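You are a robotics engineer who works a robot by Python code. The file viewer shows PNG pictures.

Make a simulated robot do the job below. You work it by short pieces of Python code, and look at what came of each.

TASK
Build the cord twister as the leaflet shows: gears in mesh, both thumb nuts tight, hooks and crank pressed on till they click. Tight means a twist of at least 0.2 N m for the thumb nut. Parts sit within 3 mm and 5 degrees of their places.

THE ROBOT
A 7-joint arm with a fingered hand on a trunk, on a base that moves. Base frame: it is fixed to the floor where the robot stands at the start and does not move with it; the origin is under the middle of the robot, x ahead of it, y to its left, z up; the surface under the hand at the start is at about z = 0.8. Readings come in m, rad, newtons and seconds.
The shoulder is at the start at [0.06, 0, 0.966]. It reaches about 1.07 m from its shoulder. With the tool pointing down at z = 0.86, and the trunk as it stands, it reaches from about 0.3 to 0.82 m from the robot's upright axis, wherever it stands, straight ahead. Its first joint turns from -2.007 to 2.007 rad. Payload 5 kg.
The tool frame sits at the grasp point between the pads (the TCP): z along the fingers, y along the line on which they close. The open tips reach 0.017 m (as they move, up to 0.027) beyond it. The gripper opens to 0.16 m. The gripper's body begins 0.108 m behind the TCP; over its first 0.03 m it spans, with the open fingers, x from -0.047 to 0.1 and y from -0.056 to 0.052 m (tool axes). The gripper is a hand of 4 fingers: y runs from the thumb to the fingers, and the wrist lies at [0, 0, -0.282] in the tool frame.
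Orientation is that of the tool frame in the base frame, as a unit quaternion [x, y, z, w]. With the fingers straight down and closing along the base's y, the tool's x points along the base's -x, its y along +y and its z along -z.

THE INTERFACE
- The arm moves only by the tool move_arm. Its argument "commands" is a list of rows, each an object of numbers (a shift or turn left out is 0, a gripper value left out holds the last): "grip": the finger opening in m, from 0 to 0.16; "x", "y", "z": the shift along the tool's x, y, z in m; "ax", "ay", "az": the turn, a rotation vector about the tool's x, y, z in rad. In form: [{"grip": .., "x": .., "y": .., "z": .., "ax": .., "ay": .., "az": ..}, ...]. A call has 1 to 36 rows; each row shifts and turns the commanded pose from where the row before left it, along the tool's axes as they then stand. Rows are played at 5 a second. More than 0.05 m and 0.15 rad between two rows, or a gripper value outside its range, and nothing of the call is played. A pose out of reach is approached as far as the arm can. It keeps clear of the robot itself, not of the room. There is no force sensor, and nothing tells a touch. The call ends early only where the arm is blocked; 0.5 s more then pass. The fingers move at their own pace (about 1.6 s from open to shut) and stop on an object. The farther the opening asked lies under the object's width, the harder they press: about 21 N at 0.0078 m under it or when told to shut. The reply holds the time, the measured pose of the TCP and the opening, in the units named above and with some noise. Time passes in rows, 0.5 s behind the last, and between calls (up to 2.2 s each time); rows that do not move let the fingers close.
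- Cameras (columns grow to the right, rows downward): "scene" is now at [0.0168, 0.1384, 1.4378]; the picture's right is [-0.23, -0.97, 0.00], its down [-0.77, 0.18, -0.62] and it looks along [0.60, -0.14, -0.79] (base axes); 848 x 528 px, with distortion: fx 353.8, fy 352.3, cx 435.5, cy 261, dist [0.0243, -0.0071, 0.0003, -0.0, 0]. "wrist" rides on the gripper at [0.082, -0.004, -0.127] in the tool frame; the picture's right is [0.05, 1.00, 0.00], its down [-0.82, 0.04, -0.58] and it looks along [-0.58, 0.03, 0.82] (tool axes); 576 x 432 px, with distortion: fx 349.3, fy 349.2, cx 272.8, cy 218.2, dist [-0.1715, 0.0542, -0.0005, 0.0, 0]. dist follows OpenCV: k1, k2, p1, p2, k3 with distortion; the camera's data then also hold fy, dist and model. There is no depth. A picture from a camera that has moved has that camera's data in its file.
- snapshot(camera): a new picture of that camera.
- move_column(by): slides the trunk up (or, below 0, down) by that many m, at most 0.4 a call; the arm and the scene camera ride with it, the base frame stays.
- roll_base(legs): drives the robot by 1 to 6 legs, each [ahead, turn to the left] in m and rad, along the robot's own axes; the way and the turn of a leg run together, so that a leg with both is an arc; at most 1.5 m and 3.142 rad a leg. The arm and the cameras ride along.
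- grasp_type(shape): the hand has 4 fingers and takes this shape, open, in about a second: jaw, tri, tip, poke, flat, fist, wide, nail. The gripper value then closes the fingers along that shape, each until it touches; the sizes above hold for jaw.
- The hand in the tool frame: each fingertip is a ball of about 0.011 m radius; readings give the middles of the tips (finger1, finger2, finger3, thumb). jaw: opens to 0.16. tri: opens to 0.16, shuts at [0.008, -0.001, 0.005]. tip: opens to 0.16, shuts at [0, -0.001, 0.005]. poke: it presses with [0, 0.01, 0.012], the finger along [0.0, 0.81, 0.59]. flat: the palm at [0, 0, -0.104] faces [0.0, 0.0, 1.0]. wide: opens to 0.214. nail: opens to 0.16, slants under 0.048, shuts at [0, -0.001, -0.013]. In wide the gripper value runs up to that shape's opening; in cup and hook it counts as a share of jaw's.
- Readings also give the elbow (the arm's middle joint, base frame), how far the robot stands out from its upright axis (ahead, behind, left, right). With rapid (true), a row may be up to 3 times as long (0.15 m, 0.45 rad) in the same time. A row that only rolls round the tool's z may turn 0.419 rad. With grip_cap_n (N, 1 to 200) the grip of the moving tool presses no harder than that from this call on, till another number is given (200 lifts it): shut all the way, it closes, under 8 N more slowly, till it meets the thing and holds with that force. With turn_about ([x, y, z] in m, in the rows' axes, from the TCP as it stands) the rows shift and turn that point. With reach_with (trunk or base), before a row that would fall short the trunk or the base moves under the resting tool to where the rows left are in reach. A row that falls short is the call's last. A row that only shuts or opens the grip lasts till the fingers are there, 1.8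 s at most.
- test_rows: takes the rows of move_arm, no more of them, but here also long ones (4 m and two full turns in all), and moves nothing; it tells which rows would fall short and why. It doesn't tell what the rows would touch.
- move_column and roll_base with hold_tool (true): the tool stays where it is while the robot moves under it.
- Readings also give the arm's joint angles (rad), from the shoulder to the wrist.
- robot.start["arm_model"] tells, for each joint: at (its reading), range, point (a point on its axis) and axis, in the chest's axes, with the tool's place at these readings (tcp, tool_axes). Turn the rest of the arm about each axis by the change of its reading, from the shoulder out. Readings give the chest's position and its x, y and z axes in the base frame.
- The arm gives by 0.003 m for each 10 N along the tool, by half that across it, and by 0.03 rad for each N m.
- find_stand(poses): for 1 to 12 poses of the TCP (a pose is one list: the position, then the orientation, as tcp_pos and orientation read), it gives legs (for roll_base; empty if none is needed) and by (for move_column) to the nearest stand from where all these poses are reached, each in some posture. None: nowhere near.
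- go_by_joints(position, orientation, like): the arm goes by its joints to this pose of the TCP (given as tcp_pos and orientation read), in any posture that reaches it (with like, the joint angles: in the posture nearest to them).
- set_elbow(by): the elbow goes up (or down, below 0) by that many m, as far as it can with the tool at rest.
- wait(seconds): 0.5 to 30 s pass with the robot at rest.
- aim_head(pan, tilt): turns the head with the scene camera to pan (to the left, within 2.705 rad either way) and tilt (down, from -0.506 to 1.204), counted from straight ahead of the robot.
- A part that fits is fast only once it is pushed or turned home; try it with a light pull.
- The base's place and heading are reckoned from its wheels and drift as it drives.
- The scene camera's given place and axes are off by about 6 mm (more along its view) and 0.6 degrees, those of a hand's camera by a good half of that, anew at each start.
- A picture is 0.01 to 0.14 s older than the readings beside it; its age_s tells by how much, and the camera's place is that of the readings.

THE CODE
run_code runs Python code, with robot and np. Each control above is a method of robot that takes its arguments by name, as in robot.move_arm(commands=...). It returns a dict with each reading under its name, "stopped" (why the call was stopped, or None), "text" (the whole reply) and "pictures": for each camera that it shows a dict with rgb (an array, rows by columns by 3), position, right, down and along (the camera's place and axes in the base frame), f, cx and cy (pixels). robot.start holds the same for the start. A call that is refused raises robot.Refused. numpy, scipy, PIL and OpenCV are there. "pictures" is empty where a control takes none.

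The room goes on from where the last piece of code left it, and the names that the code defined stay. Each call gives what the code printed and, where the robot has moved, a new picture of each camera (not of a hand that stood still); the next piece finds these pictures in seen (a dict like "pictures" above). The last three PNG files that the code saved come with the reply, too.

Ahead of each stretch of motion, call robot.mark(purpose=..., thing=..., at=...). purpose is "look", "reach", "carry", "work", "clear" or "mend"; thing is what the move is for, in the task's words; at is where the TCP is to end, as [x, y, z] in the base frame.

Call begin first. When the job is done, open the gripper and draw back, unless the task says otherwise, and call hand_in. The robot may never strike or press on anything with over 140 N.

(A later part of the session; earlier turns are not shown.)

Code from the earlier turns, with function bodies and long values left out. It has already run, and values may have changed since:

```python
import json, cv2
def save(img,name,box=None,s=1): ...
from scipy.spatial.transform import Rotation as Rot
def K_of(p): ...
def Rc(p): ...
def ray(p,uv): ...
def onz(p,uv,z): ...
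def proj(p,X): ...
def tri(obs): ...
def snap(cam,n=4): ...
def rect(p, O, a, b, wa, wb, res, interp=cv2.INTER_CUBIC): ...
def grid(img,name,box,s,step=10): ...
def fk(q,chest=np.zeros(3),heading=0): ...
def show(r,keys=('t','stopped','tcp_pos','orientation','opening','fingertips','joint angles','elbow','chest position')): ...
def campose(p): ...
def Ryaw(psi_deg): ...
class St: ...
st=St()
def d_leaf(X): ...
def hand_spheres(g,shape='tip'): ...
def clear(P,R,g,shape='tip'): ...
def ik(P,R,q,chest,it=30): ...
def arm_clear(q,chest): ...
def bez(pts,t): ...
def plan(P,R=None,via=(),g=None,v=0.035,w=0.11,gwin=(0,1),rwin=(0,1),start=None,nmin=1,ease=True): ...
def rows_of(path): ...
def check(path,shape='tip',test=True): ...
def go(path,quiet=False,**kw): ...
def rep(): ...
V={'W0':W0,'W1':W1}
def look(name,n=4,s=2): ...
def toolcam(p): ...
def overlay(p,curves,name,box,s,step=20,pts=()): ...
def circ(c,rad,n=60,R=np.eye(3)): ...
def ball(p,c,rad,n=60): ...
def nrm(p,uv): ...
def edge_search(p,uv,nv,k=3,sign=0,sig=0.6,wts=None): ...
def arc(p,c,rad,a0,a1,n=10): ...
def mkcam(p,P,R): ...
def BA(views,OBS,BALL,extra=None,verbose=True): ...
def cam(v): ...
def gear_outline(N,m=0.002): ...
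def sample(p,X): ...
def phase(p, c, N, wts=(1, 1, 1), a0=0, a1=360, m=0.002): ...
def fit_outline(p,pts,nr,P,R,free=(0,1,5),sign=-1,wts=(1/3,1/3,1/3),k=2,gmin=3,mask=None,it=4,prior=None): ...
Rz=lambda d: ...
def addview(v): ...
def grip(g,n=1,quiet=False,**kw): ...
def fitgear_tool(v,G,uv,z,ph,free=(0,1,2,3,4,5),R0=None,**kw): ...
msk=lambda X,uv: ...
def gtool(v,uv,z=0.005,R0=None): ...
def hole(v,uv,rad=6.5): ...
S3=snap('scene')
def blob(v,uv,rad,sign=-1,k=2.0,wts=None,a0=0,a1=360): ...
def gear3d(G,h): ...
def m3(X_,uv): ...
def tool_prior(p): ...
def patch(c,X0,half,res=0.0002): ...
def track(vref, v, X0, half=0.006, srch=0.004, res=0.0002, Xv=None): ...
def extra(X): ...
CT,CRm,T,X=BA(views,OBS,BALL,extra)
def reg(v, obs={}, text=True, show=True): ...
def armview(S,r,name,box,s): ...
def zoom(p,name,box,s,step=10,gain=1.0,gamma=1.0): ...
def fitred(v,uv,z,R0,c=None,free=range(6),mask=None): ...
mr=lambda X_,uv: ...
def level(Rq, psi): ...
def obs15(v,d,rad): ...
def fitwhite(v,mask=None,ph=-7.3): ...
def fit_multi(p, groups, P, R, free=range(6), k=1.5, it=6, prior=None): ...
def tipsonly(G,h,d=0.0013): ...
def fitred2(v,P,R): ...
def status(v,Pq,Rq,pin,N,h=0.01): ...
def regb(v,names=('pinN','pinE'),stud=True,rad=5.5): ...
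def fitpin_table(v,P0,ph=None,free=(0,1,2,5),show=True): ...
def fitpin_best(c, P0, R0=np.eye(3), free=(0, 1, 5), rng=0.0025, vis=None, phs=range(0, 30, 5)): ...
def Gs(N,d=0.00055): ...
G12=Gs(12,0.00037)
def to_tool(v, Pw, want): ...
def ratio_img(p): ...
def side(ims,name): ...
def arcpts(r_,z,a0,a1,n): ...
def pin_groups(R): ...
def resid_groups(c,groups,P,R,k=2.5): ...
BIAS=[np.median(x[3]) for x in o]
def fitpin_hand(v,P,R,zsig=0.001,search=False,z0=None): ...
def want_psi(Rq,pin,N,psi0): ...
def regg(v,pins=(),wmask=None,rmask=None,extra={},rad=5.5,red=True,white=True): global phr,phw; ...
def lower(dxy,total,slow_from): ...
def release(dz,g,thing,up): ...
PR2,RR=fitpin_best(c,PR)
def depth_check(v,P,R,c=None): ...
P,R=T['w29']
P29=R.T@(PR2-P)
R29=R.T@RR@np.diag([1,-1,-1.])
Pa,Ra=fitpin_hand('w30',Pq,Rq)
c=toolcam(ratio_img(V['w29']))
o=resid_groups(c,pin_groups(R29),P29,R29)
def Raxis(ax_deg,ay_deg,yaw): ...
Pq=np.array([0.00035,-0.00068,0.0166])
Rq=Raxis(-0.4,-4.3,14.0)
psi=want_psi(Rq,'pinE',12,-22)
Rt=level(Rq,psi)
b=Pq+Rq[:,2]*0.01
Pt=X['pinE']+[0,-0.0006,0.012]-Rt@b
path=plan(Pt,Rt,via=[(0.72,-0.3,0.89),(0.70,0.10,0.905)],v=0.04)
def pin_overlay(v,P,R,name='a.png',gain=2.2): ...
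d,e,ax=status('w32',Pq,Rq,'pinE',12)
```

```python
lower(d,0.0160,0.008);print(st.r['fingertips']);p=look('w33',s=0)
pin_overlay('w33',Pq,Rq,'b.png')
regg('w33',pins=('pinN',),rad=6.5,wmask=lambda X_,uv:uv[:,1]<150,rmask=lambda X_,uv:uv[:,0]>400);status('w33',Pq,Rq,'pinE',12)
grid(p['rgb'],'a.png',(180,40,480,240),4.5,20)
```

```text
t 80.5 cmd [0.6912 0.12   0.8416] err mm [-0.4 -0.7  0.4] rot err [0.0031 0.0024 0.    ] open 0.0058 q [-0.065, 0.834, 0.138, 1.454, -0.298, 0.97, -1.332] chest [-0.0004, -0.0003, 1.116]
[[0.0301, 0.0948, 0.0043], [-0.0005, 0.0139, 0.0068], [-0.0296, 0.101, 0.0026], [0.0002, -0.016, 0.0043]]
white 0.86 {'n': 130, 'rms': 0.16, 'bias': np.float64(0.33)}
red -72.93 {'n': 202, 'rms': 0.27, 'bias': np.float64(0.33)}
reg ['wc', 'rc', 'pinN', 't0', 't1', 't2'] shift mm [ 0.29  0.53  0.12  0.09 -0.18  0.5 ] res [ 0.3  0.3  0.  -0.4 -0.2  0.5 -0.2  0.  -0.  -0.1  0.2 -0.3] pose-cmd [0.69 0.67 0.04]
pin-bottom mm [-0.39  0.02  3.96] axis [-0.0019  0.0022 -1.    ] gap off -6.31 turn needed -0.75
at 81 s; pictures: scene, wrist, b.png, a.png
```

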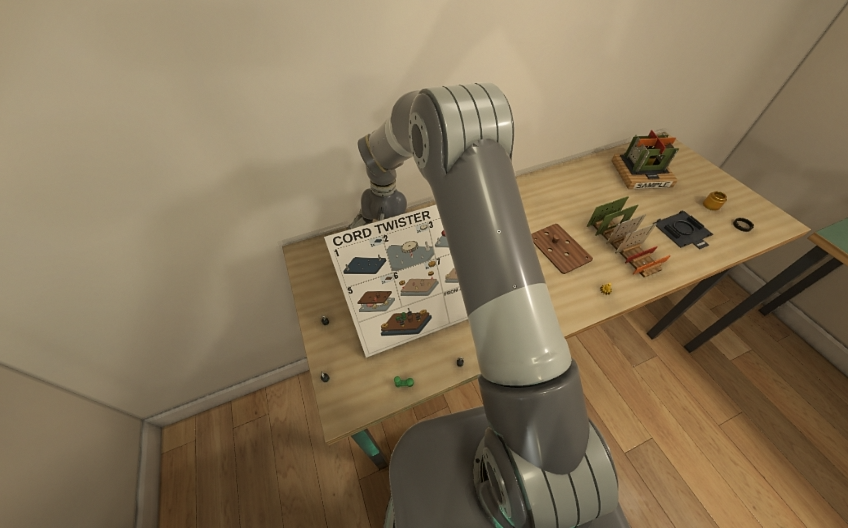

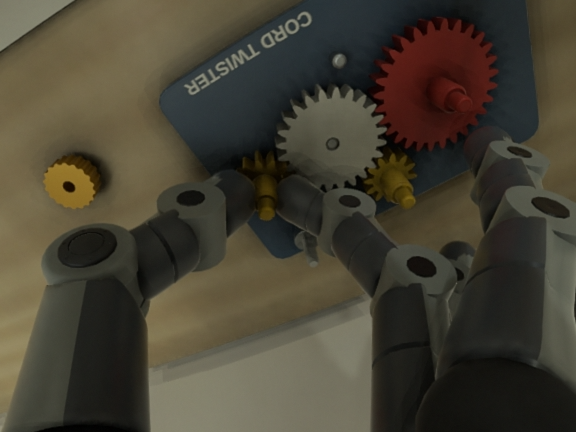

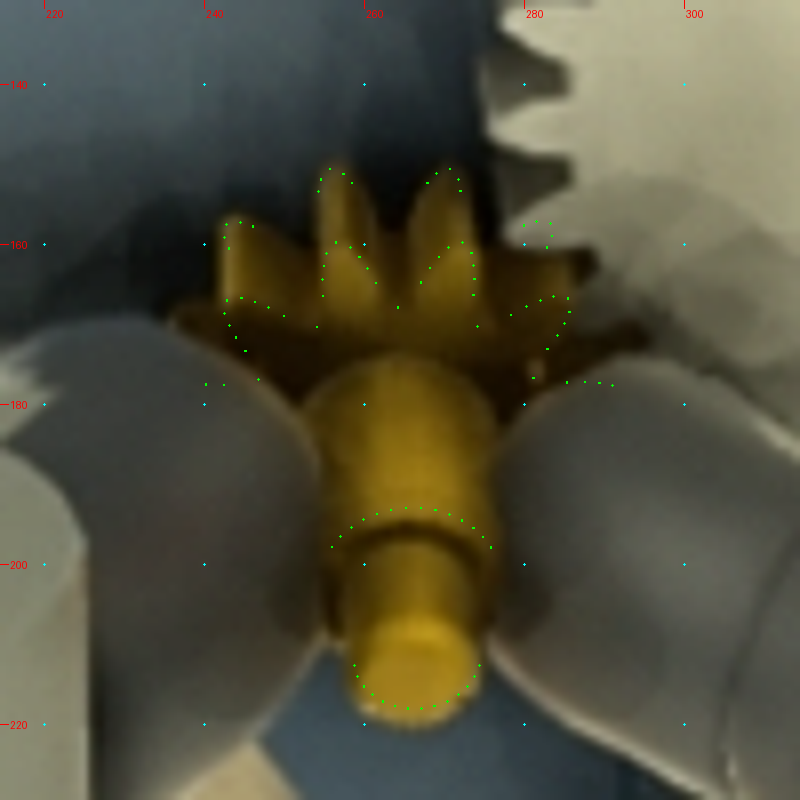

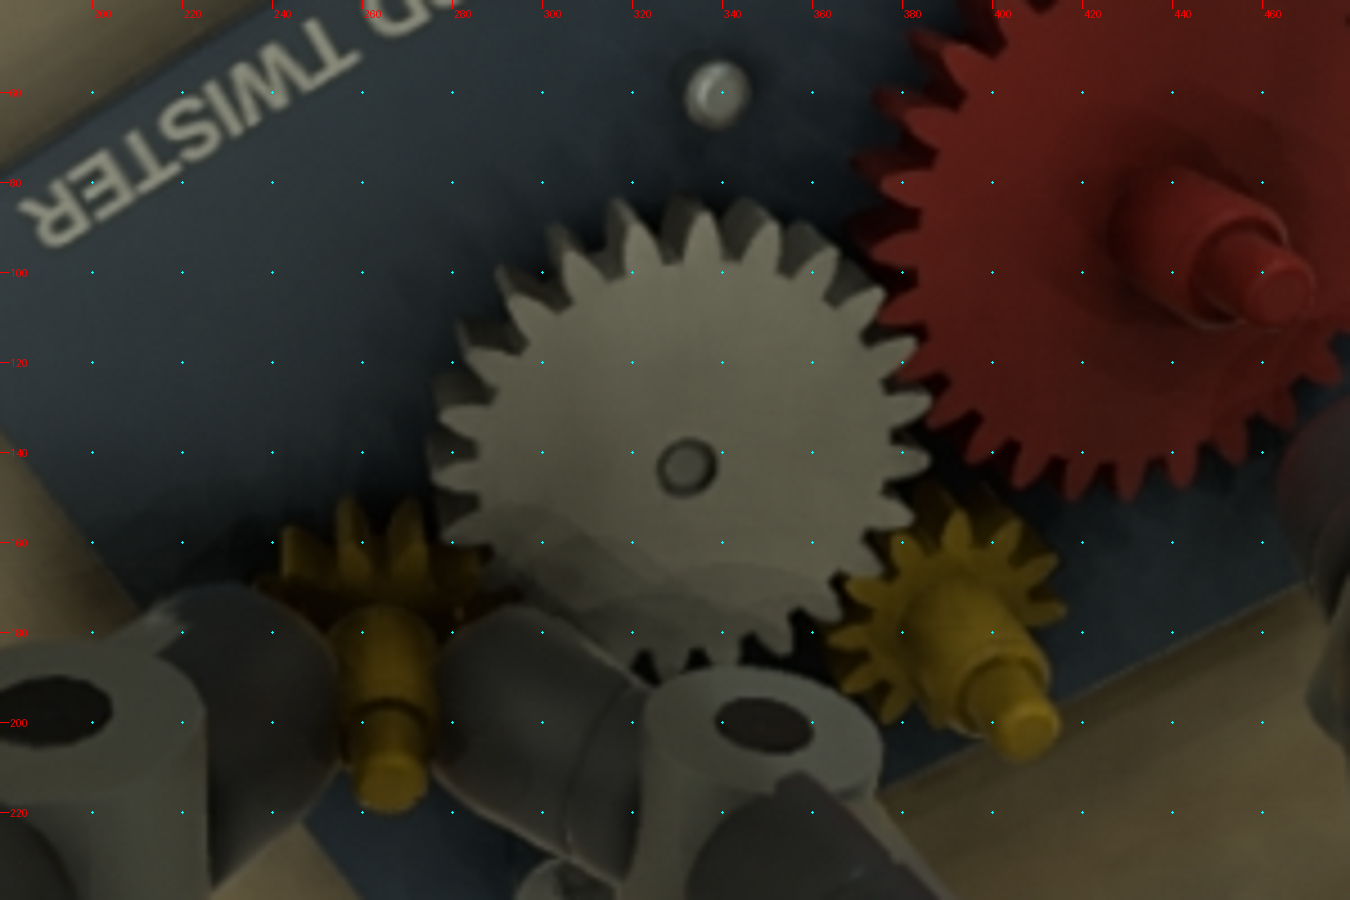

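```python
release(0.0016,0.028,'yellow pinion',[0.695,0.11,0.885])
go(plan([0.694,0.112,0.885],Ryaw(-16),via=[st.P+[0,0,0.03]],v=0.02));p=look('w34',s=0)
reg('w34');phw=phase(cam('w34'),X['wc'],24)[0]
regg('w34',pins=('pinN',),rad=5,red=False);c=cam('w34')
Pf,Rf=fitpin_best(c,[*X['pinE'][:2],0.8218],free=(0,1,2,5),rng=0.001)
overlay(c,[G12[0]@Rf.T+Pf,circ(Pf+[0,0,0.0225],0.0025)],'a.png',(200,10,470,210),5)
grid(S3['rgb'],'b.png',(510,170,690,310),7,10)
for uv in ((588,228),(631,275),(641,278),(594,207),(607,289),(556,240),(529,235),(555,223),(593,258),(563,273)): print(uv,onz(S3,uv,0.8),onz(S3,uv,0.88))
```

```text
t 82.5 cmd [0.6912 0.12   0.84  ] err mm [ 0.1 -0.6 -0.7] rot err [0.0031 0.0024 0.    ] open 0.0266 q [-0.063, 0.836, 0.138, 1.456, -0.297, 0.969, -1.332] chest [-0.0004, -0.0003, 1.116]
t 83.6 cmd [0.694 0.112 0.885] err mm [ 0.1 -0.8 -0.6] rot err [ 0.0062  0.0011 -0.0017] open 0.0266 q [-0.105, 0.787, 0.103, 1.407, -0.386, 1.114, -1.365] chest [-0.0004, -0.0002, 1.116]
reg ['t0', 't1', 't2'] shift mm [-0.18  0.5  -0.16  0.14  0.02 -0.02] res [-0.1 -0.   0.  -0.   0.1  0. ] pose-cmd [ 0.43  0.53 -0.37]
white 2.61 {'n': 240, 'rms': 0.15, 'bias': np.float64(0.32)}
reg ['wc', 'pinN', 't0', 't1', 't2'] shift mm [-0.18  0.43 -0.18  0.24 -0.04 -0.3 ] res [-0.1  0.3 -0.2 -0.1  0.  -0.1  0.1 -0.   0.2 -0. ] pose-cmd [ 0.43  0.45 -0.39]
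pinion [0.6906 0.1213 0.8219] [ 0.    0.   26.02] {'n': [90], 'rms': 0.33, 'bias': array([0.19])} 14.5
(588, 228) [ 0.6346 -0.4836  0.8   ] [ 0.5718 -0.4203  0.88  ]
(631, 275) [ 0.447  -0.5104  0.8   ] [ 0.4032 -0.4444  0.88  ]
(641, 278) [ 0.4318 -0.5308  0.8   ] [ 0.3896 -0.4627  0.88  ]
(594, 207) [ 0.7143 -0.547   0.8   ] [ 0.6434 -0.4773  0.88  ]
(607, 289) [ 0.4203 -0.4236  0.8   ] [ 0.3793 -0.3664  0.88  ]
(556, 240) [ 0.6119 -0.3686  0.8   ] [ 0.5514 -0.317   0.88  ]
(529, 235) [ 0.649 -0.299  0.8  ] [ 0.5847 -0.2545  0.88  ]
(555, 223) [ 0.6773 -0.3959  0.8   ] [ 0.6101 -0.3416  0.88  ]
(593, 258) [ 0.5247 -0.4402  0.8   ] [ 0.473  -0.3814  0.88  ]
(563, 273) [ 0.4954 -0.3345  0.8   ] [ 0.4467 -0.2864  0.88  ]
at 84 s; pictures: scene, wrist, a.png, b.png
```

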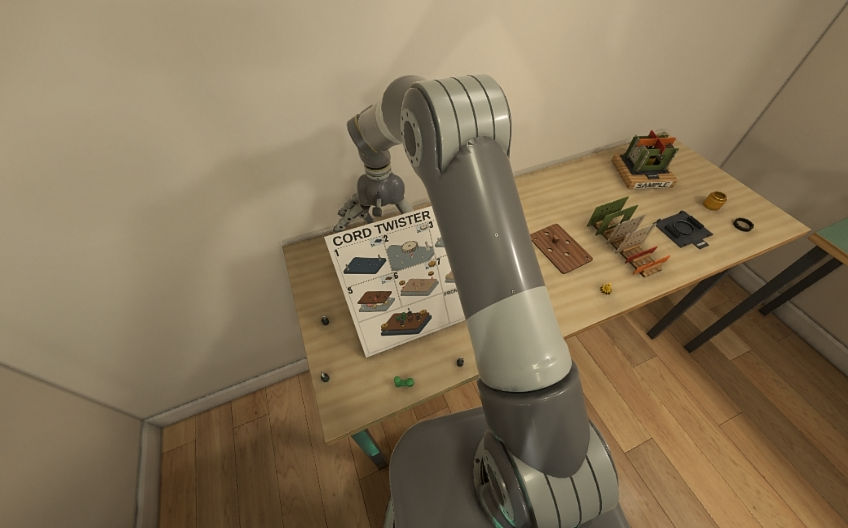

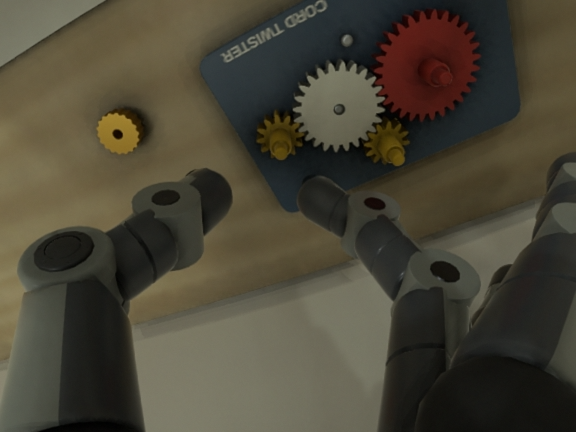

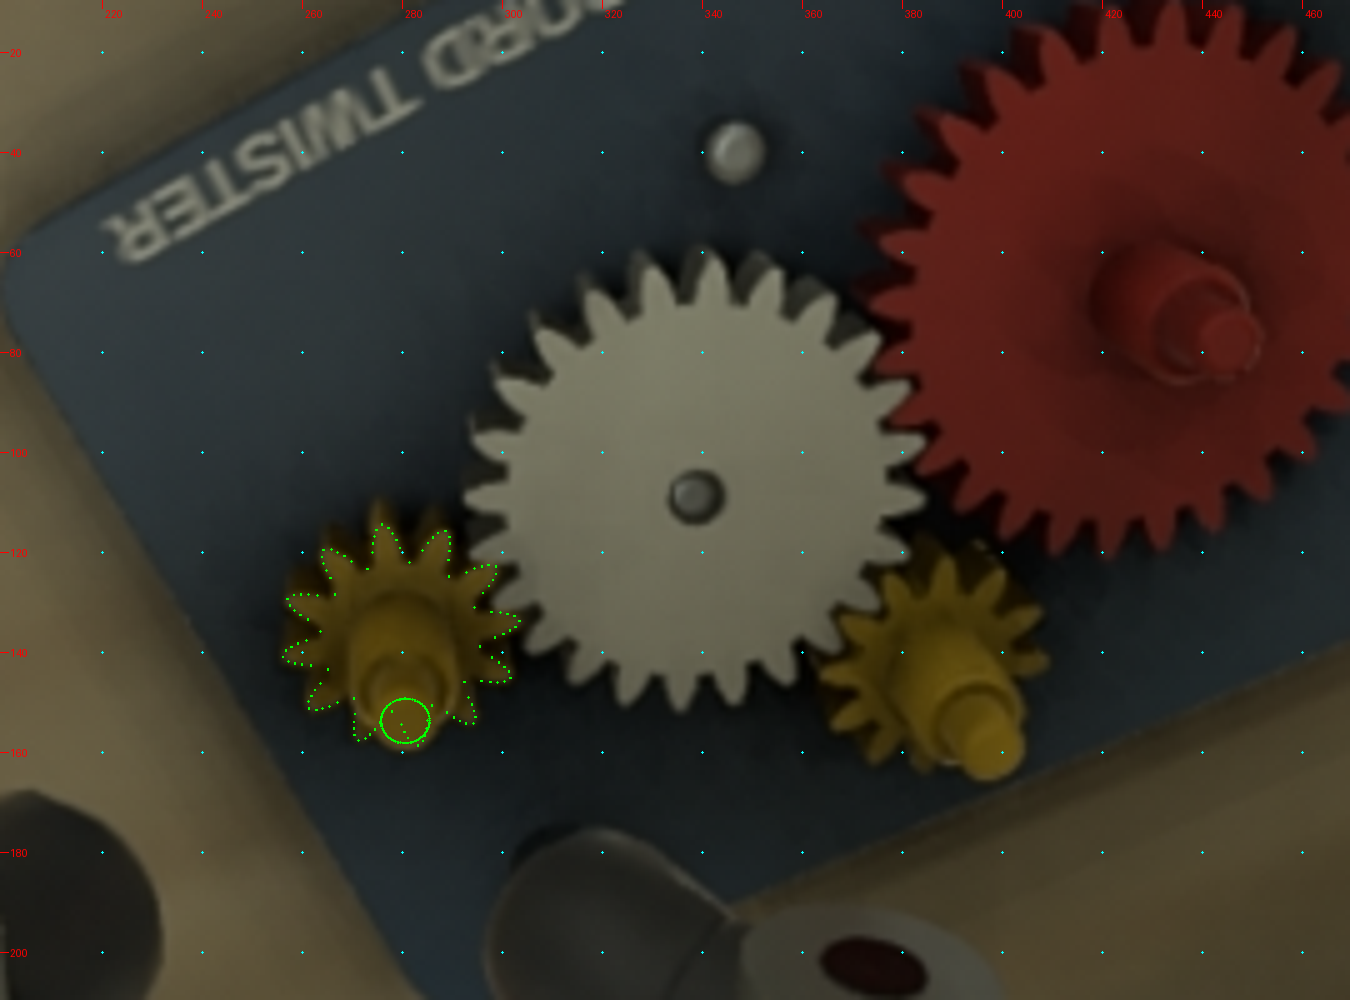

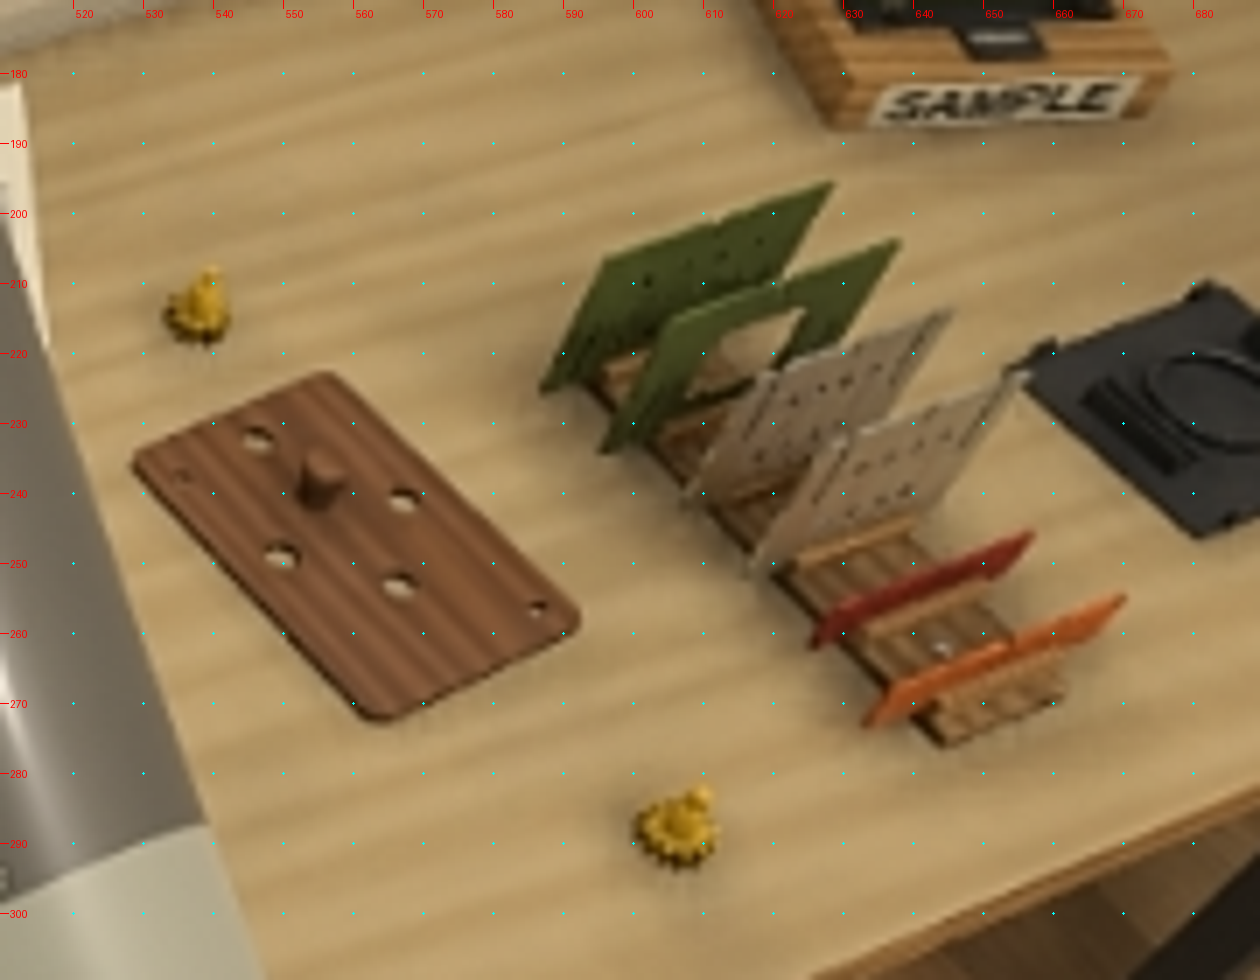

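```python
off=np.array([0.7067,-0.3478,0.8085])-onz(S3,(537.8,214),0.8085);print(off)
P3=onz(S3,(606.3,288),0.8085)+off;print(P3)
RACK=np.array([[0.63,-0.475,0.885],[0.60,-0.48,0.885],[0.565,-0.487,0.885],[0.525,-0.493,0.885],[0.485,-0.50,0.835],[0.445,-0.505,0.835]])
def rack_clear(path,shape='tip'):
    m=1
    for P,R,g in path:
        S=hand_spheres(g,shape);S=np.r_[S,[[0,-0.062,-0.05,0.02],[0,0.062,-0.05,0.018]]];Xs=S[:,:3]@R.T+P
        for x,y,z in RACK:
            C=np.c_[np.full(len(Xs),x),np.minimum(Xs[:,1],y),np.minimum(Xs[:,2],z)];m=min(m,(np.linalg.norm(Xs-C,axis=1)-S[:,3]).min())
    return m
path=plan([P3[0],P3[1],0.865],Ryaw(-25),via=[(0.73,-0.2,0.89),(0.74,-0.47,0.92),(0.52,-0.39,0.93),(0.43,-0.41,0.91)],v=0.045)
check(path);print(rack_clear(path));print(np.array([p_[0] for p_ in path]).round(3))
```

```text
[-0.012   0.0074  0.    ]
[ 0.4073 -0.41    0.8085]
rows 22 min clear leaf,wall,arm,-ikerr [ 0.0259  0.0419  0.1003 -0.    ] q end [ 0.89  0.59  0.02  1.83 -0.24  0.84 -2.21] q7 range [-2.21 -1.38]
every row is in reach
fingertips at the last pose, as now bent (base frame): [[0.433, -0.284, 0.879], [0.418, -0.387, 0.857], [0.487, -0.309, 0.879], [0.396, -0.434, 0.859]]
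0.05716089023039282
[[ 0.696  0.097  0.885]
 [ 0.698  0.078  0.886]
 [ 0.7    0.053  0.886]
 [ 0.703  0.024  0.887]
 [ 0.706 -0.009  0.888]
 [ 0.708 -0.046  0.89 ]
 [ 0.709 -0.085  0.892]
 [ 0.709 -0.126  0.894]
 [ 0.707 -0.168  0.897]
 [ 0.702 -0.212  0.9  ]
 [ 0.692 -0.255  0.904]
 [ 0.677 -0.296  0.907]
 [ 0.654 -0.334  0.911]
 [ 0.624 -0.364  0.913]
 [ 0.588 -0.384  0.915]
 [ 0.551 -0.397  0.914]
 [ 0.516 -0.403  0.911]
 [ 0.483 -0.406  0.906]
 [ 0.455 -0.408  0.898]
 [ 0.432 -0.409  0.889]
 [ 0.416 -0.41   0.877]
 [ 0.407 -0.41   0.865]]
at 84 s; pictures: scene, wrist
```

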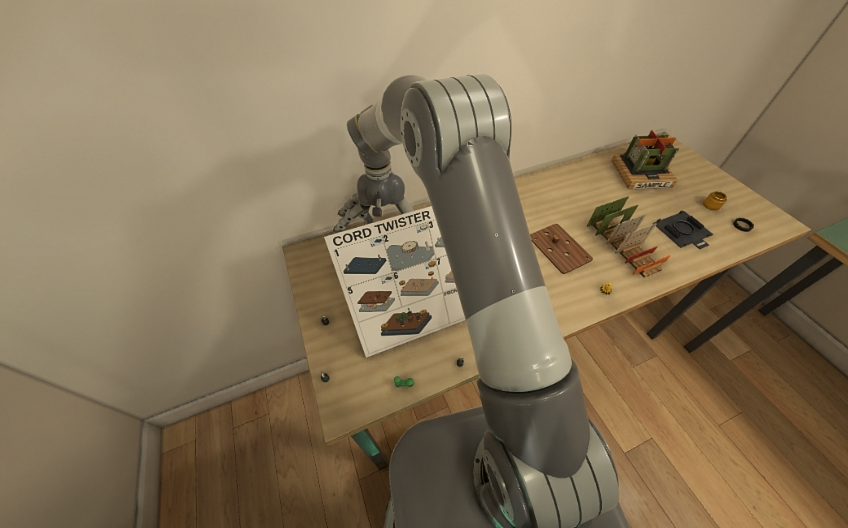

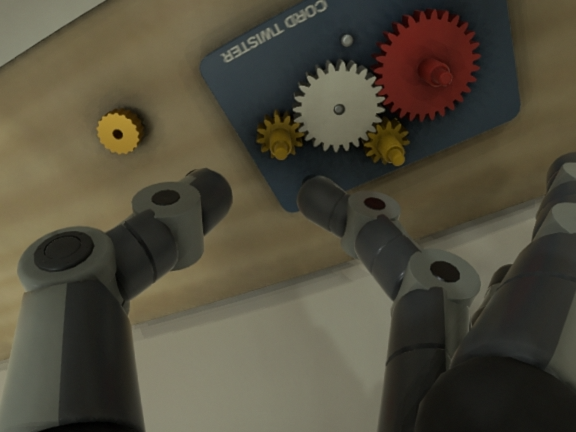

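```python
RACK+=[-0.012,0.008,0]
path=plan([P3[0],P3[1],0.865],Ryaw(-25),via=[(0.75,-0.2,0.89),(0.765,-0.48,0.92),(0.52,-0.39,0.93),(0.43,-0.41,0.91)],v=0.045)
check(path,test=False);print(rack_clear(path))
robot.mark(purpose='reach',thing='yellow pinion',at=[float(P3[0]),float(P3[1]),0.826])
go(path);p=look('w35');addview('w35');c=cam('w35');print('pose-cmd',(T['w35'][0]-st.P)*1e3,st.r['fingertips'])
def find_yellow(c,z,near):
    s=ratio_img(c)['rgb'][...,0]>165;n,lab,stt,cen=cv2.connectedComponentsWithStats(s.astype(np.uint8));u=proj(c,near)
    i=min((i for i in range(1,n) if stt[i,4]>200),key=lambda i:np.linalg.norm(cen[i]-u));return onz(c,cen[i],z)
P3=find_yellow(c,0.8085,P3);print(P3)
P3,R3=fitpin_best(c,P3,rng=0.003);P2,R2=fitpin_best(c,P3,free=(0,1,2,5),rng=0.0005)
u=proj(c,P3).astype(int);overlay(c,[G12[0]@R3.T+P3,circ(P3,0.006),circ(P3+[0,0,0.014],0.006),circ(P3+[0,0,0.0225],0.0025)],'a.png',(u[0]-60,u[1]-50,u[0]+60,u[1]+50),9)
```

```text
rows 23 min clear leaf,wall,arm,-ikerr [ 0.0396  0.0408  0.1045 -0.    ] q end [ 0.89  0.59  0.03  1.83 -0.24  0.84 -2.2 ] q7 range [-2.21 -1.38]
0.04546369241367556
t 88.7 cmd [ 0.4073 -0.41    0.865 ] err mm [-1.2  1.9 -1.7] rot err [ 0.0035 -0.0028 -0.0012] open 0.0266 q [0.89, 0.59, 0.028, 1.834, -0.237, 0.836, -2.204] chest [-0.0005, -0.0004, 1.1156]
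pose-cmd [-0.8664  2.7474 -2.2181] [[0.0298, 0.1235, -0.015], [-0.0002, 0.0244, 0.0072], [-0.0304, 0.1254, -0.0154], [0.0, -0.0277, 0.0049]]
[ 0.4122 -0.4072  0.8085]
pinion [ 0.4136 -0.4078  0.8085] [ 0.    0.   12.82] {'n': [90], 'rms': 0.28, 'bias': array([0.15])} 14.0
pinion [ 0.414  -0.408   0.8076] [ 0.    0.   12.82] {'n': [90], 'rms': 0.28, 'bias': array([0.18])} 14.0
at 89 s; pictures: scene, wrist, w35.png, a.png
```

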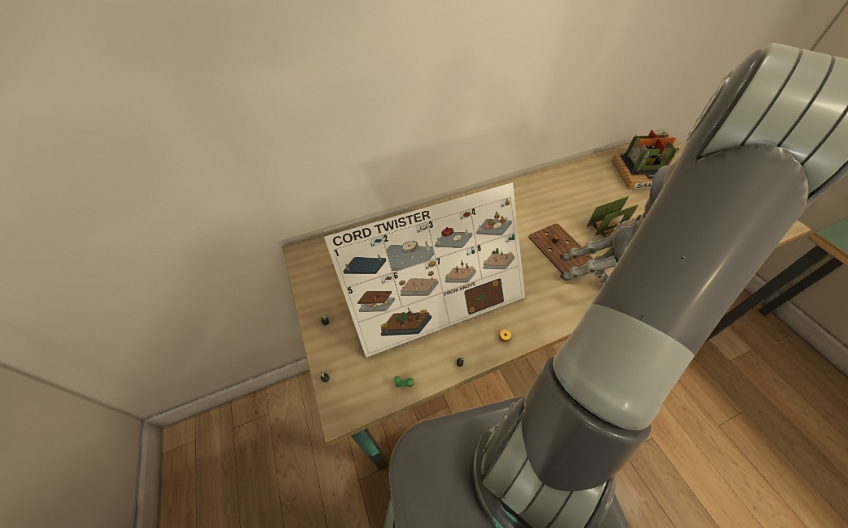

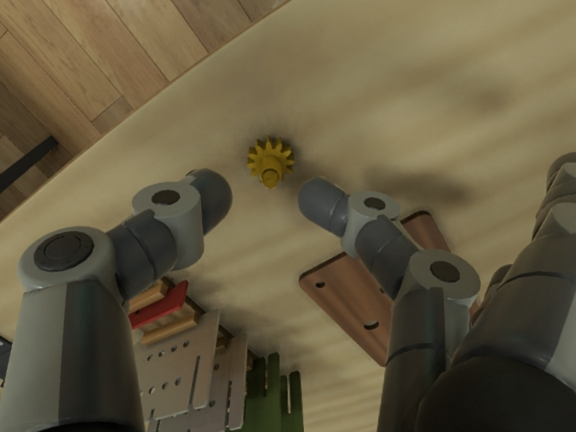

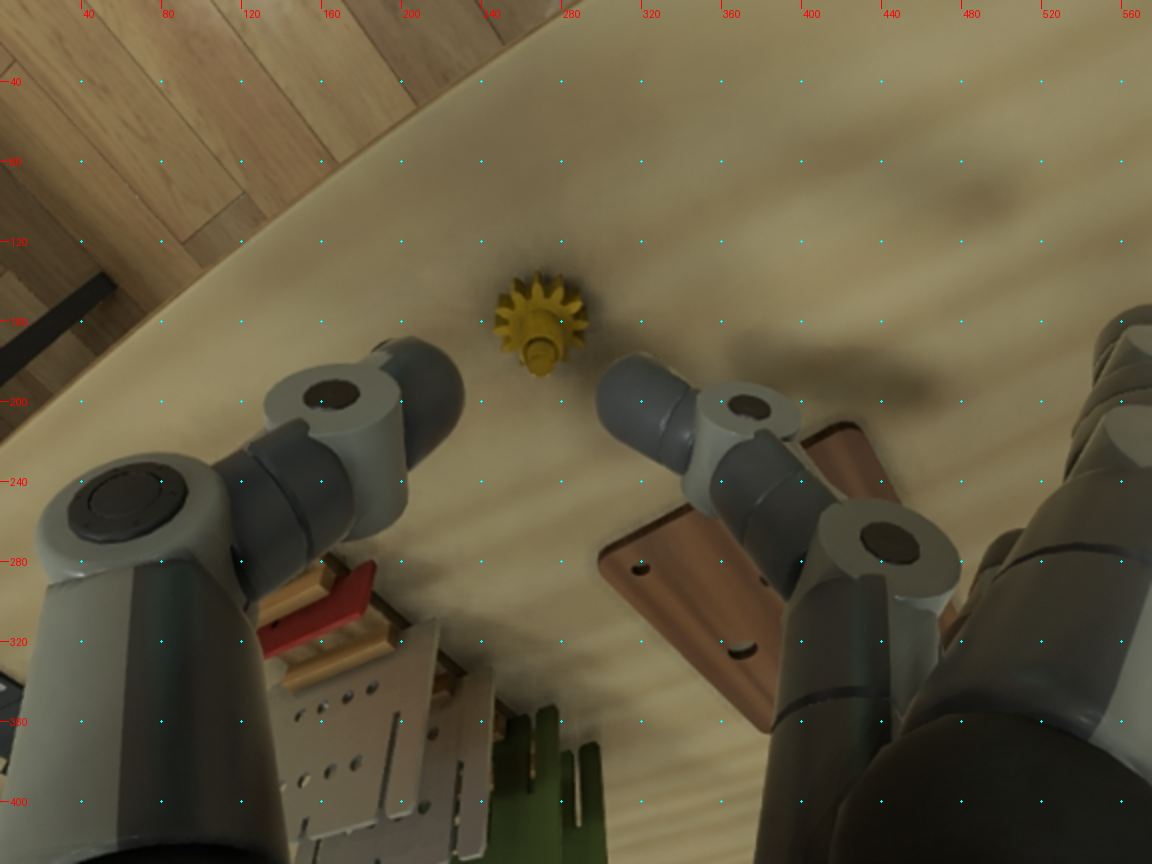

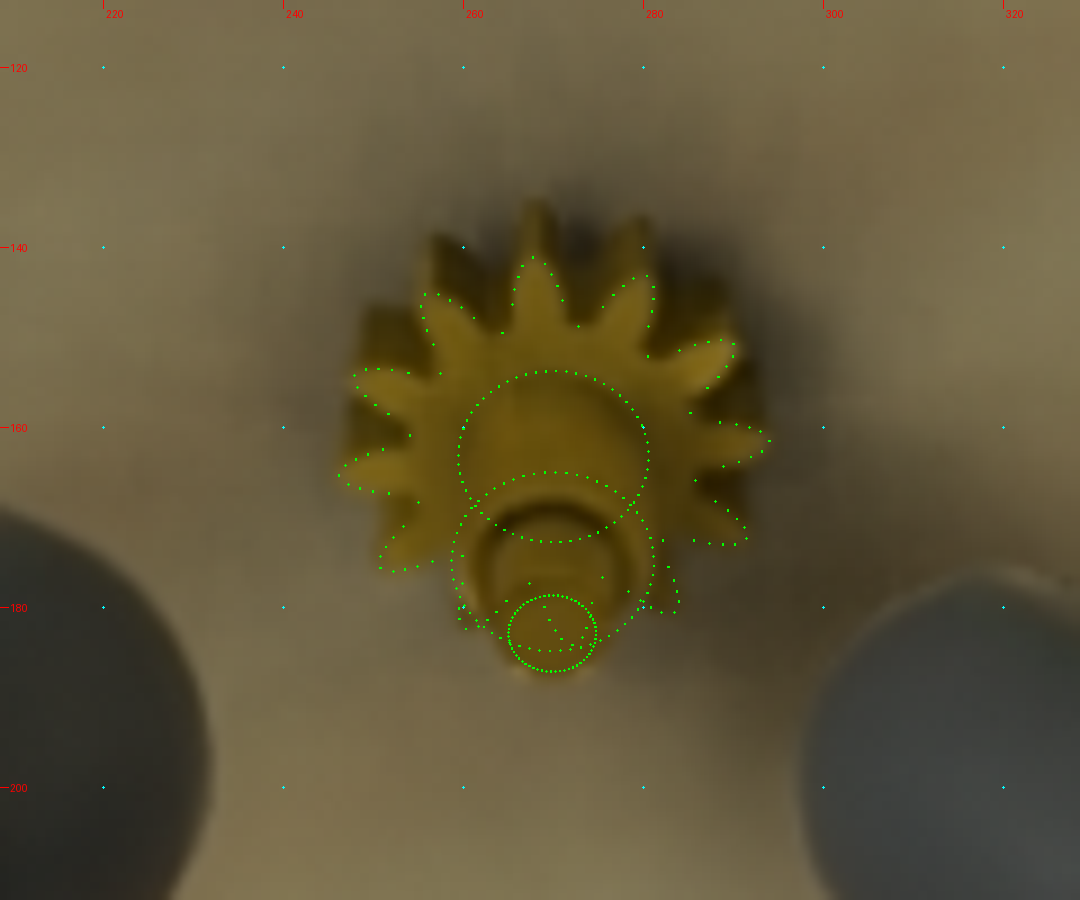

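```python
Pt=to_tool('w35',P3,[-0.0002,-0.0005,0.0175])+[-0.0003,0.0010,-0.001];print(Pt)
go(plan(Pt+[0,0,0.008],v=0.012,g=0.026));p=look('w36',s=0);addview('w36');c=cam('w36');print('pose-cmd',(T['w36'][0]-st.P)*1e3)
vis=lambda X_,uv:uv[:,1]<178
P3,R3=fitpin_best(c,P3,rng=0.003,vis=vis);P2,R2=fitpin_best(c,P3,free=(0,1,2,5),rng=0.0005,vis=vis)
P,R=T['w36'];print(R.T@(P3-P),R.T@(P2-P))
u=proj(c,P3).astype(int);overlay(c,[G12[0]@R3.T+P3,circ(P3,0.006),circ(P3+[0,0,0.014],0.006),circ(P3+[0,0,0.0225],0.0025)],'a.png',(u[0]-60,u[1]-50,u[0]+60,u[1]+50),9)
```

```text
[ 0.4141 -0.4091  0.8272]
t 89.9 cmd [ 0.4141 -0.4091  0.8352] err mm [-0.2  0.5 -1.5] rot err [ 0.0039 -0.0009 -0.0012] open 0.0254 q [0.881, 0.653, 0.03, 1.822, -0.227, 0.778, -2.173] chest [-0.0005, -0.0006, 1.1156]
pose-cmd [-0.1162  1.6533 -1.847 ]
pinion [ 0.4146 -0.4079  0.8085] [ 0.    0.   12.73] {'n': [53], 'rms': 0.19, 'bias': array([0.24])} 13.4
pinion [ 0.4142 -0.4077  0.8095] [ 0.    0.   12.73] {'n': [53], 'rms': 0.18, 'bias': array([0.18])} 13.6
[-0.0008 -0.0002  0.0249] [-0.0003 -0.0002  0.0239]
at 90 s; pictures: scene, wrist, a.png
```

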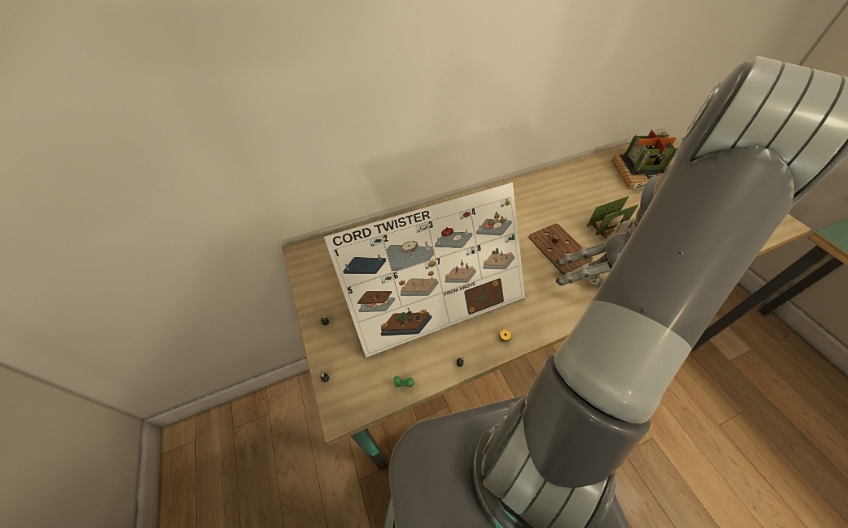

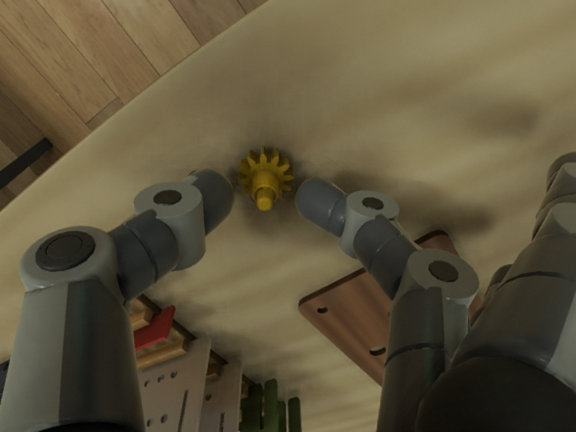

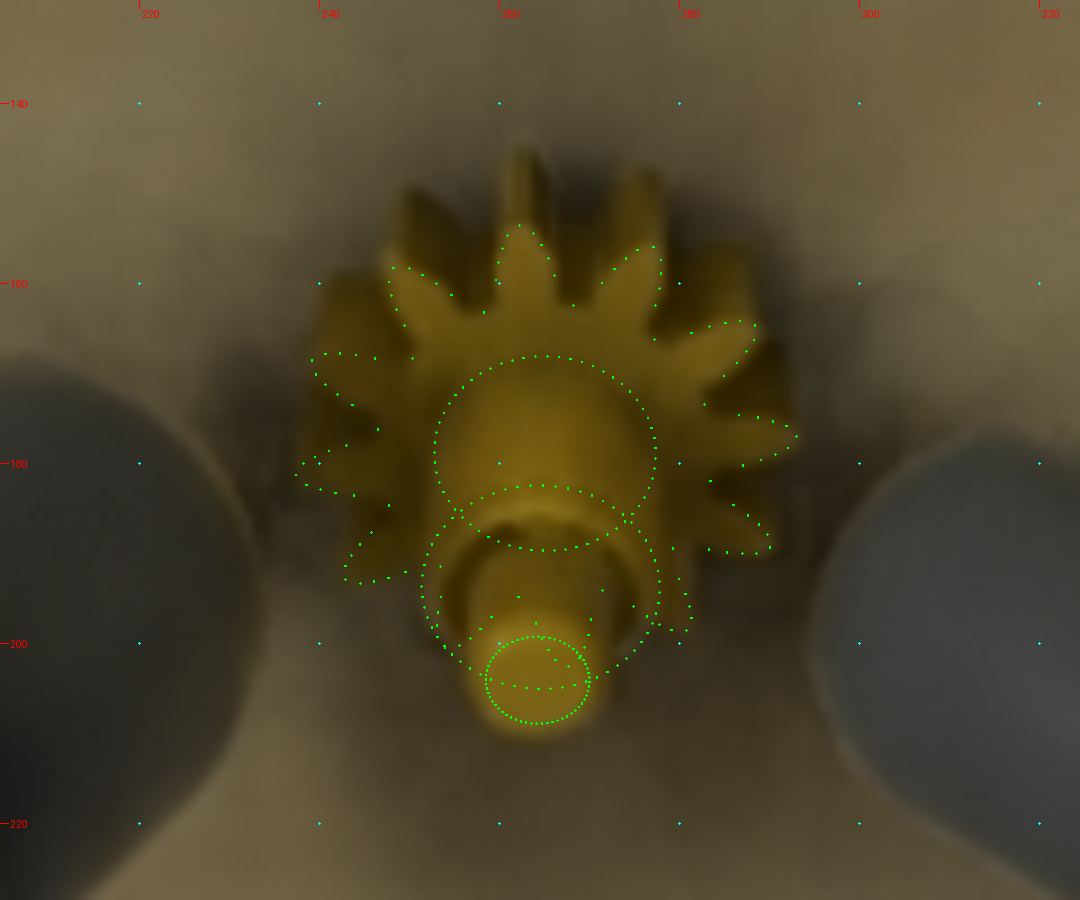

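```python
Pt=st.P+st.R@[-0.0003,0.0003,0.0072]
go(plan(Pt,v=0.004,g=0.022,ease=False)+[(Pt,st.R,0.002)],grip_cap_n=10);print(st.r['fingertips'])
p=look('w37',s=0);Pq,Rq=fitpin_hand('w37',[0,-0.0005,0.0172],np.eye(3),search=True,zsig=0.0002);depth_check('w37',Pq,Rq)
robot.mark(purpose='carry',thing='yellow pinion',at=[0.647,0.166,0.84])
go(plan(Pt+[0.003,0.002,0.03],v=0.012));print(st.r['fingertips'])
p=look('w38',s=0);Pq,Rq=fitpin_hand('w38',Pq,Rq,zsig=0.0002);depth_check('w38',Pq,Rq)
```

```text
t 92.0 cmd [ 0.4145 -0.409   0.828 ] err mm [-0.6  0.7 -2.1] rot err [ 0.0039 -0.0009 -0.0012] open 0.0073 q [0.881, 0.667, 0.03, 1.82, -0.225, 0.764, -2.169] chest [-0.0005, -0.0005, 1.1156]
[[0.0296, 0.1131, -0.0059], [-0.0003, 0.0149, 0.007], [-0.0294, 0.1121, -0.0042], [-0.0001, -0.0152, 0.0037]]
w37 [-0.9  -1.1  17.18] axis deg [ 0.4 -4.5] yaw 20.4 [19, 13, 14, 4] rms 0.87 bottom [-0.82 -1.89 27.15]
w37 [ 0.87 -1.36 15.07] {'n': [28, 5], 'rms': 0.29, 'bias': array([0.17, 0.19])}
t 93.3 cmd [ 0.4175 -0.407   0.858 ] err mm [ 0.4  0.3 -0.7] rot err [ 0.0039 -0.0009 -0.0012] open 0.0065 q [0.876, 0.611, 0.031, 1.819, -0.243, 0.831, -2.182] chest [-0.0004, -0.0006, 1.1156]
[[0.0297, 0.0949, 0.0044], [-0.0002, 0.014, 0.0073], [-0.0296, 0.0958, 0.0033], [-0.0001, -0.0152, 0.0037]]
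w38 [-0.4  -1.14 17.17] axis deg [-1.  -5.5] yaw 19.2 [20, 12, 14, 6] rms 0.45 bottom [-0.58 -2.11 27.13]
w38 [ 3.92 -2.41 10.62] {'n': [23, 5], 'rms': 0.45, 'bias': array([-0.15,  0.25])}
at 93 s; pictures: scene, wrist, h_w37.png, h_w38.png
```

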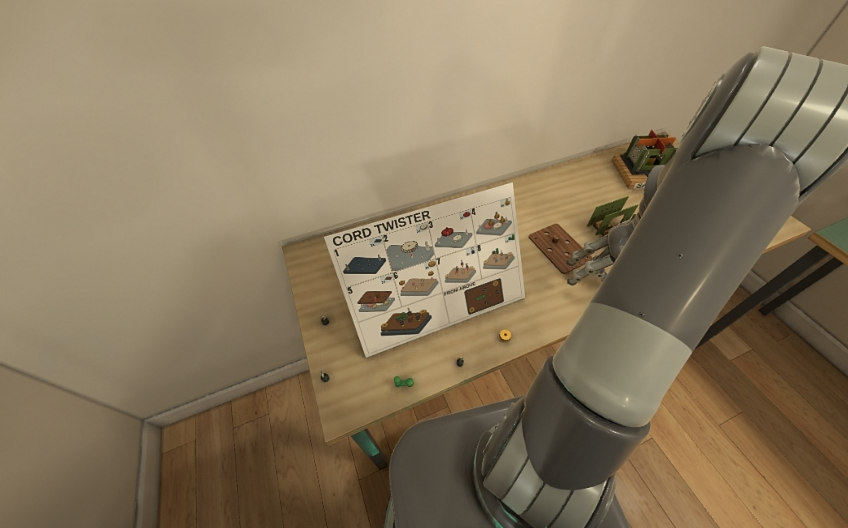

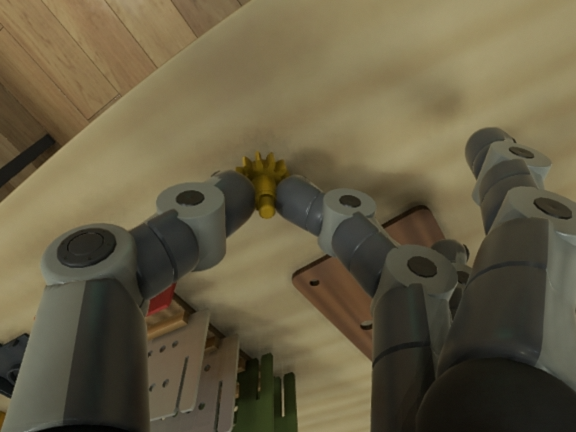

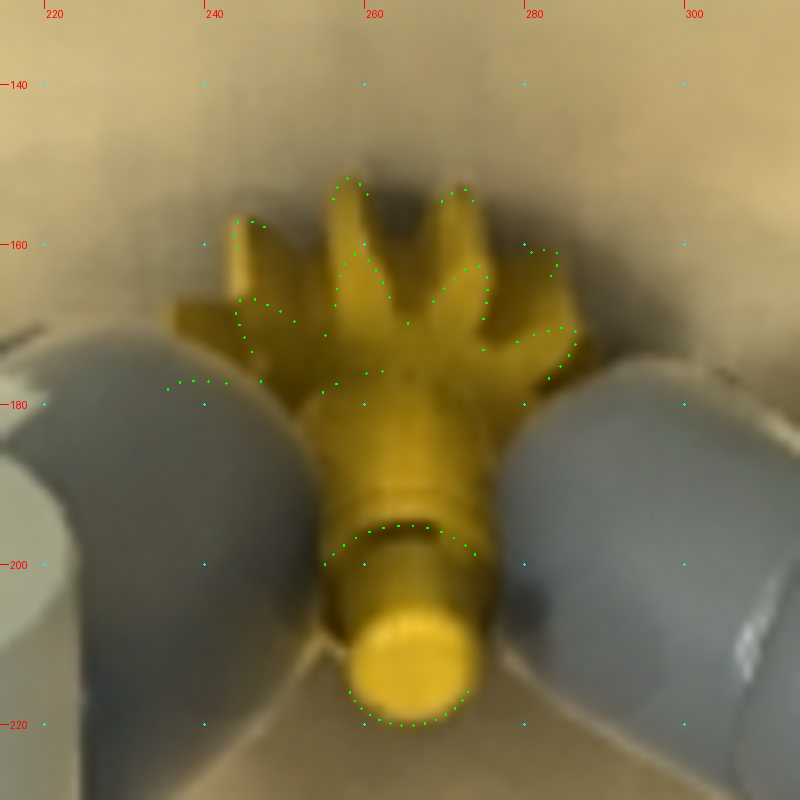

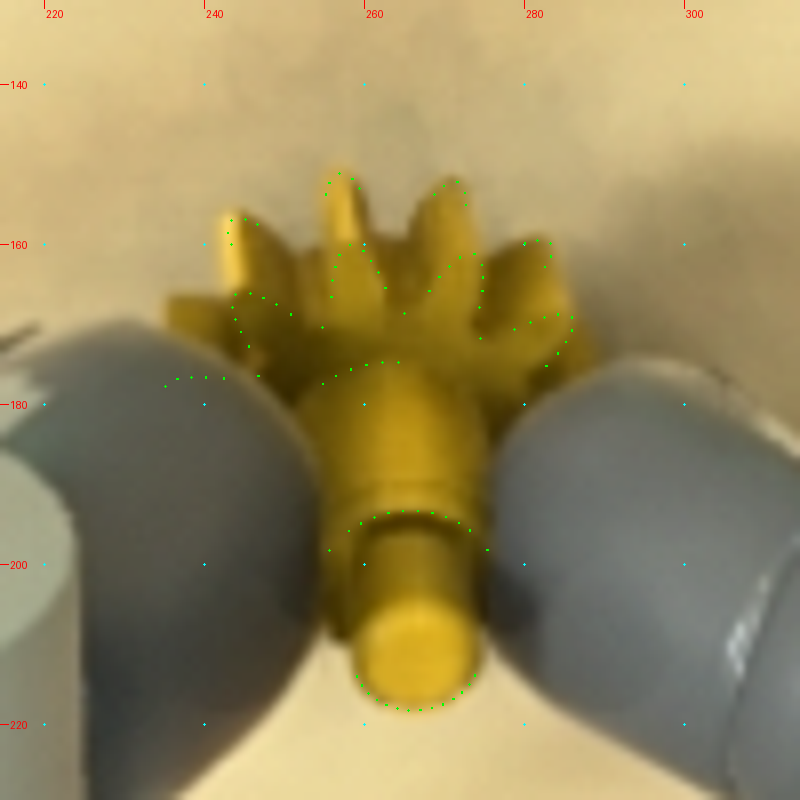

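```python
Pq,Rq=fitpin_hand('w38',Pq,Rq,zsig=0.0001,z0=0.0168)
psi=want_psi(Rq,'pinN',12,-8);Rt=level(Rq,psi);b=Pq+Rq[:,2]*0.01
Pt=X['pinN']+[-0.0003,-0.0006,0.012]-Rt@b;print(psi,Pt)
path=plan(Pt,Rt,via=[(0.45,-0.40,0.92),(0.60,-0.42,0.93),(0.83,-0.47,0.91),(0.72,-0.1,0.89),(0.675,0.16,0.93)],v=0.045);check(path,test=False);print(rack_clear(path));print(np.array([p_[0] for p_ in path]).round(3))
```

```text
w38 [-0.21 -1.14 16.8 ] axis deg [-1.2 -5.5] yaw 19.2 [20, 12, 14, 6] rms 0.45 bottom [-0.41 -2.1  26.75]
-17.906374283262068 [0.6465 0.1653 0.8579]
rows 25 min clear leaf,wall,arm,-ikerr [ 0.028   0.0534  0.0635 -0.    ] q end [-0.11  0.73  0.16  1.6  -0.27  0.91 -1.25] q7 range [-2.18 -1.25]
0.05206517817905529
[[ 0.426 -0.406  0.869]
 [ 0.44  -0.406  0.881]
 [ 0.461 -0.407  0.891]
 [ 0.486 -0.407  0.899]
 [ 0.516 -0.407  0.905]
 [ 0.549 -0.404  0.91 ]
 [ 0.584 -0.396  0.912]
 [ 0.619 -0.381  0.914]
 [ 0.651 -0.357  0.913]
 [ 0.677 -0.324  0.912]
 [ 0.694 -0.285  0.911]
 [ 0.705 -0.243  0.909]
 [ 0.711 -0.2    0.908]
 [ 0.712 -0.157  0.907]
 [ 0.711 -0.115  0.906]
 [ 0.707 -0.073  0.904]
 [ 0.702 -0.033  0.903]
 [ 0.696  0.005  0.901]
 [ 0.689  0.04   0.899]
 [ 0.682  0.072  0.897]
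 [ 0.674  0.102  0.893]
 [ 0.667  0.127  0.888]
 [ 0.659  0.147  0.88 ]
 [ 0.652  0.161  0.87 ]
 [ 0.647  0.165  0.858]]
at 93 s; pictures: h_w38.png
```

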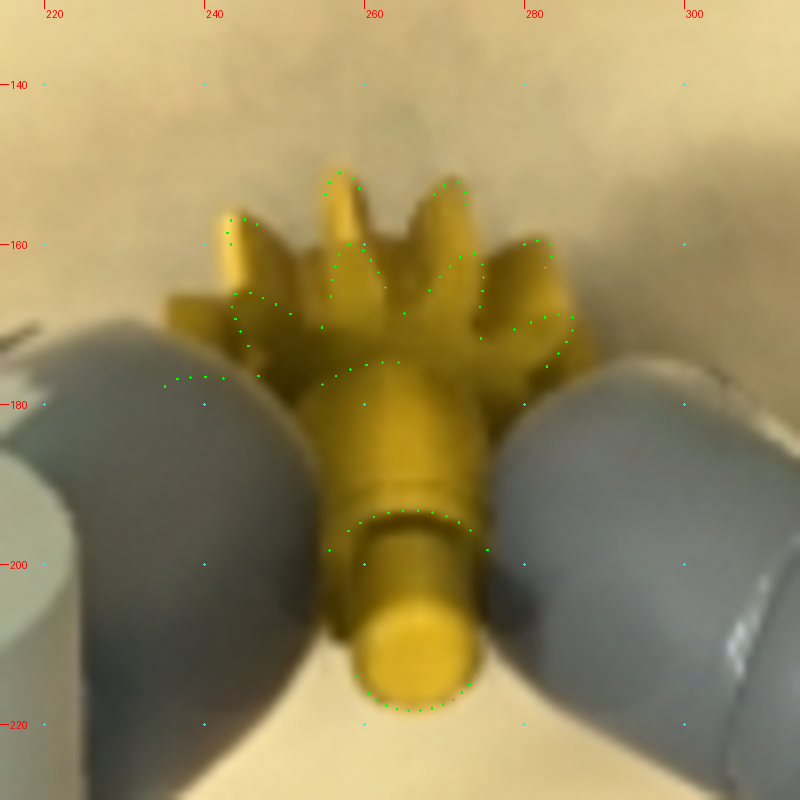

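```python
psi=want_psi(Rq,'pinN',12,10);Rt=level(Rq,psi)
Pt=X['pinN']+[-0.0003,-0.0006,0.012]-Rt@b;print(psi,Pt)
path=plan(Pt,Rt,via=[(0.45,-0.40,0.92),(0.60,-0.43,0.93),(0.85,-0.48,0.91),(0.73,-0.1,0.89),(0.675,0.16,0.93)],v=0.045,rwin=(0.35,0.95));check(path,test=False);print(rack_clear(path))
cl=np.array([clear(*p_) for p_ in path]);print(cl[:,0].round(3))
if cl.min()>0.025:
    go(path);p=look('w39');pin_overlay('w39',Pq,Rq);print(st.r['fingertips'])
```

```text
12.093625716737932 [0.6468 0.1654 0.8579]
rows 25 min clear leaf,wall,arm,-ikerr [ 0.0365  0.0737  0.0726 -0.    ] q end [-0.05  0.77  0.27  1.54 -0.39  1.01 -1.74] q7 range [-2.18 -1.74]
0.04777462020660398
[0.076 0.077 0.078 0.082 0.09  0.102 0.117 0.13  0.131 0.104 0.078 0.053 0.036 0.037 0.041 0.042 0.043 0.042 0.041 0.04  0.039 0.038 0.038 0.038
 0.04 ]
t 98.7 cmd [0.6468 0.1654 0.8579] err mm [2.  1.6 0.9] rot err [ 0.005  -0.0038 -0.0026] open 0.0068 q [-0.04, 0.775, 0.272, 1.541, -0.384, 1.009, -1.737] chest [-0.0001, -0.0001, 1.1155]
[[0.0297, 0.0949, 0.0044], [-0.0002, 0.014, 0.0073], [-0.0298, 0.0946, 0.005], [-0.0001, -0.0152, 0.0037]]
at 99 s; pictures: scene, wrist, w39.png, a.png
```

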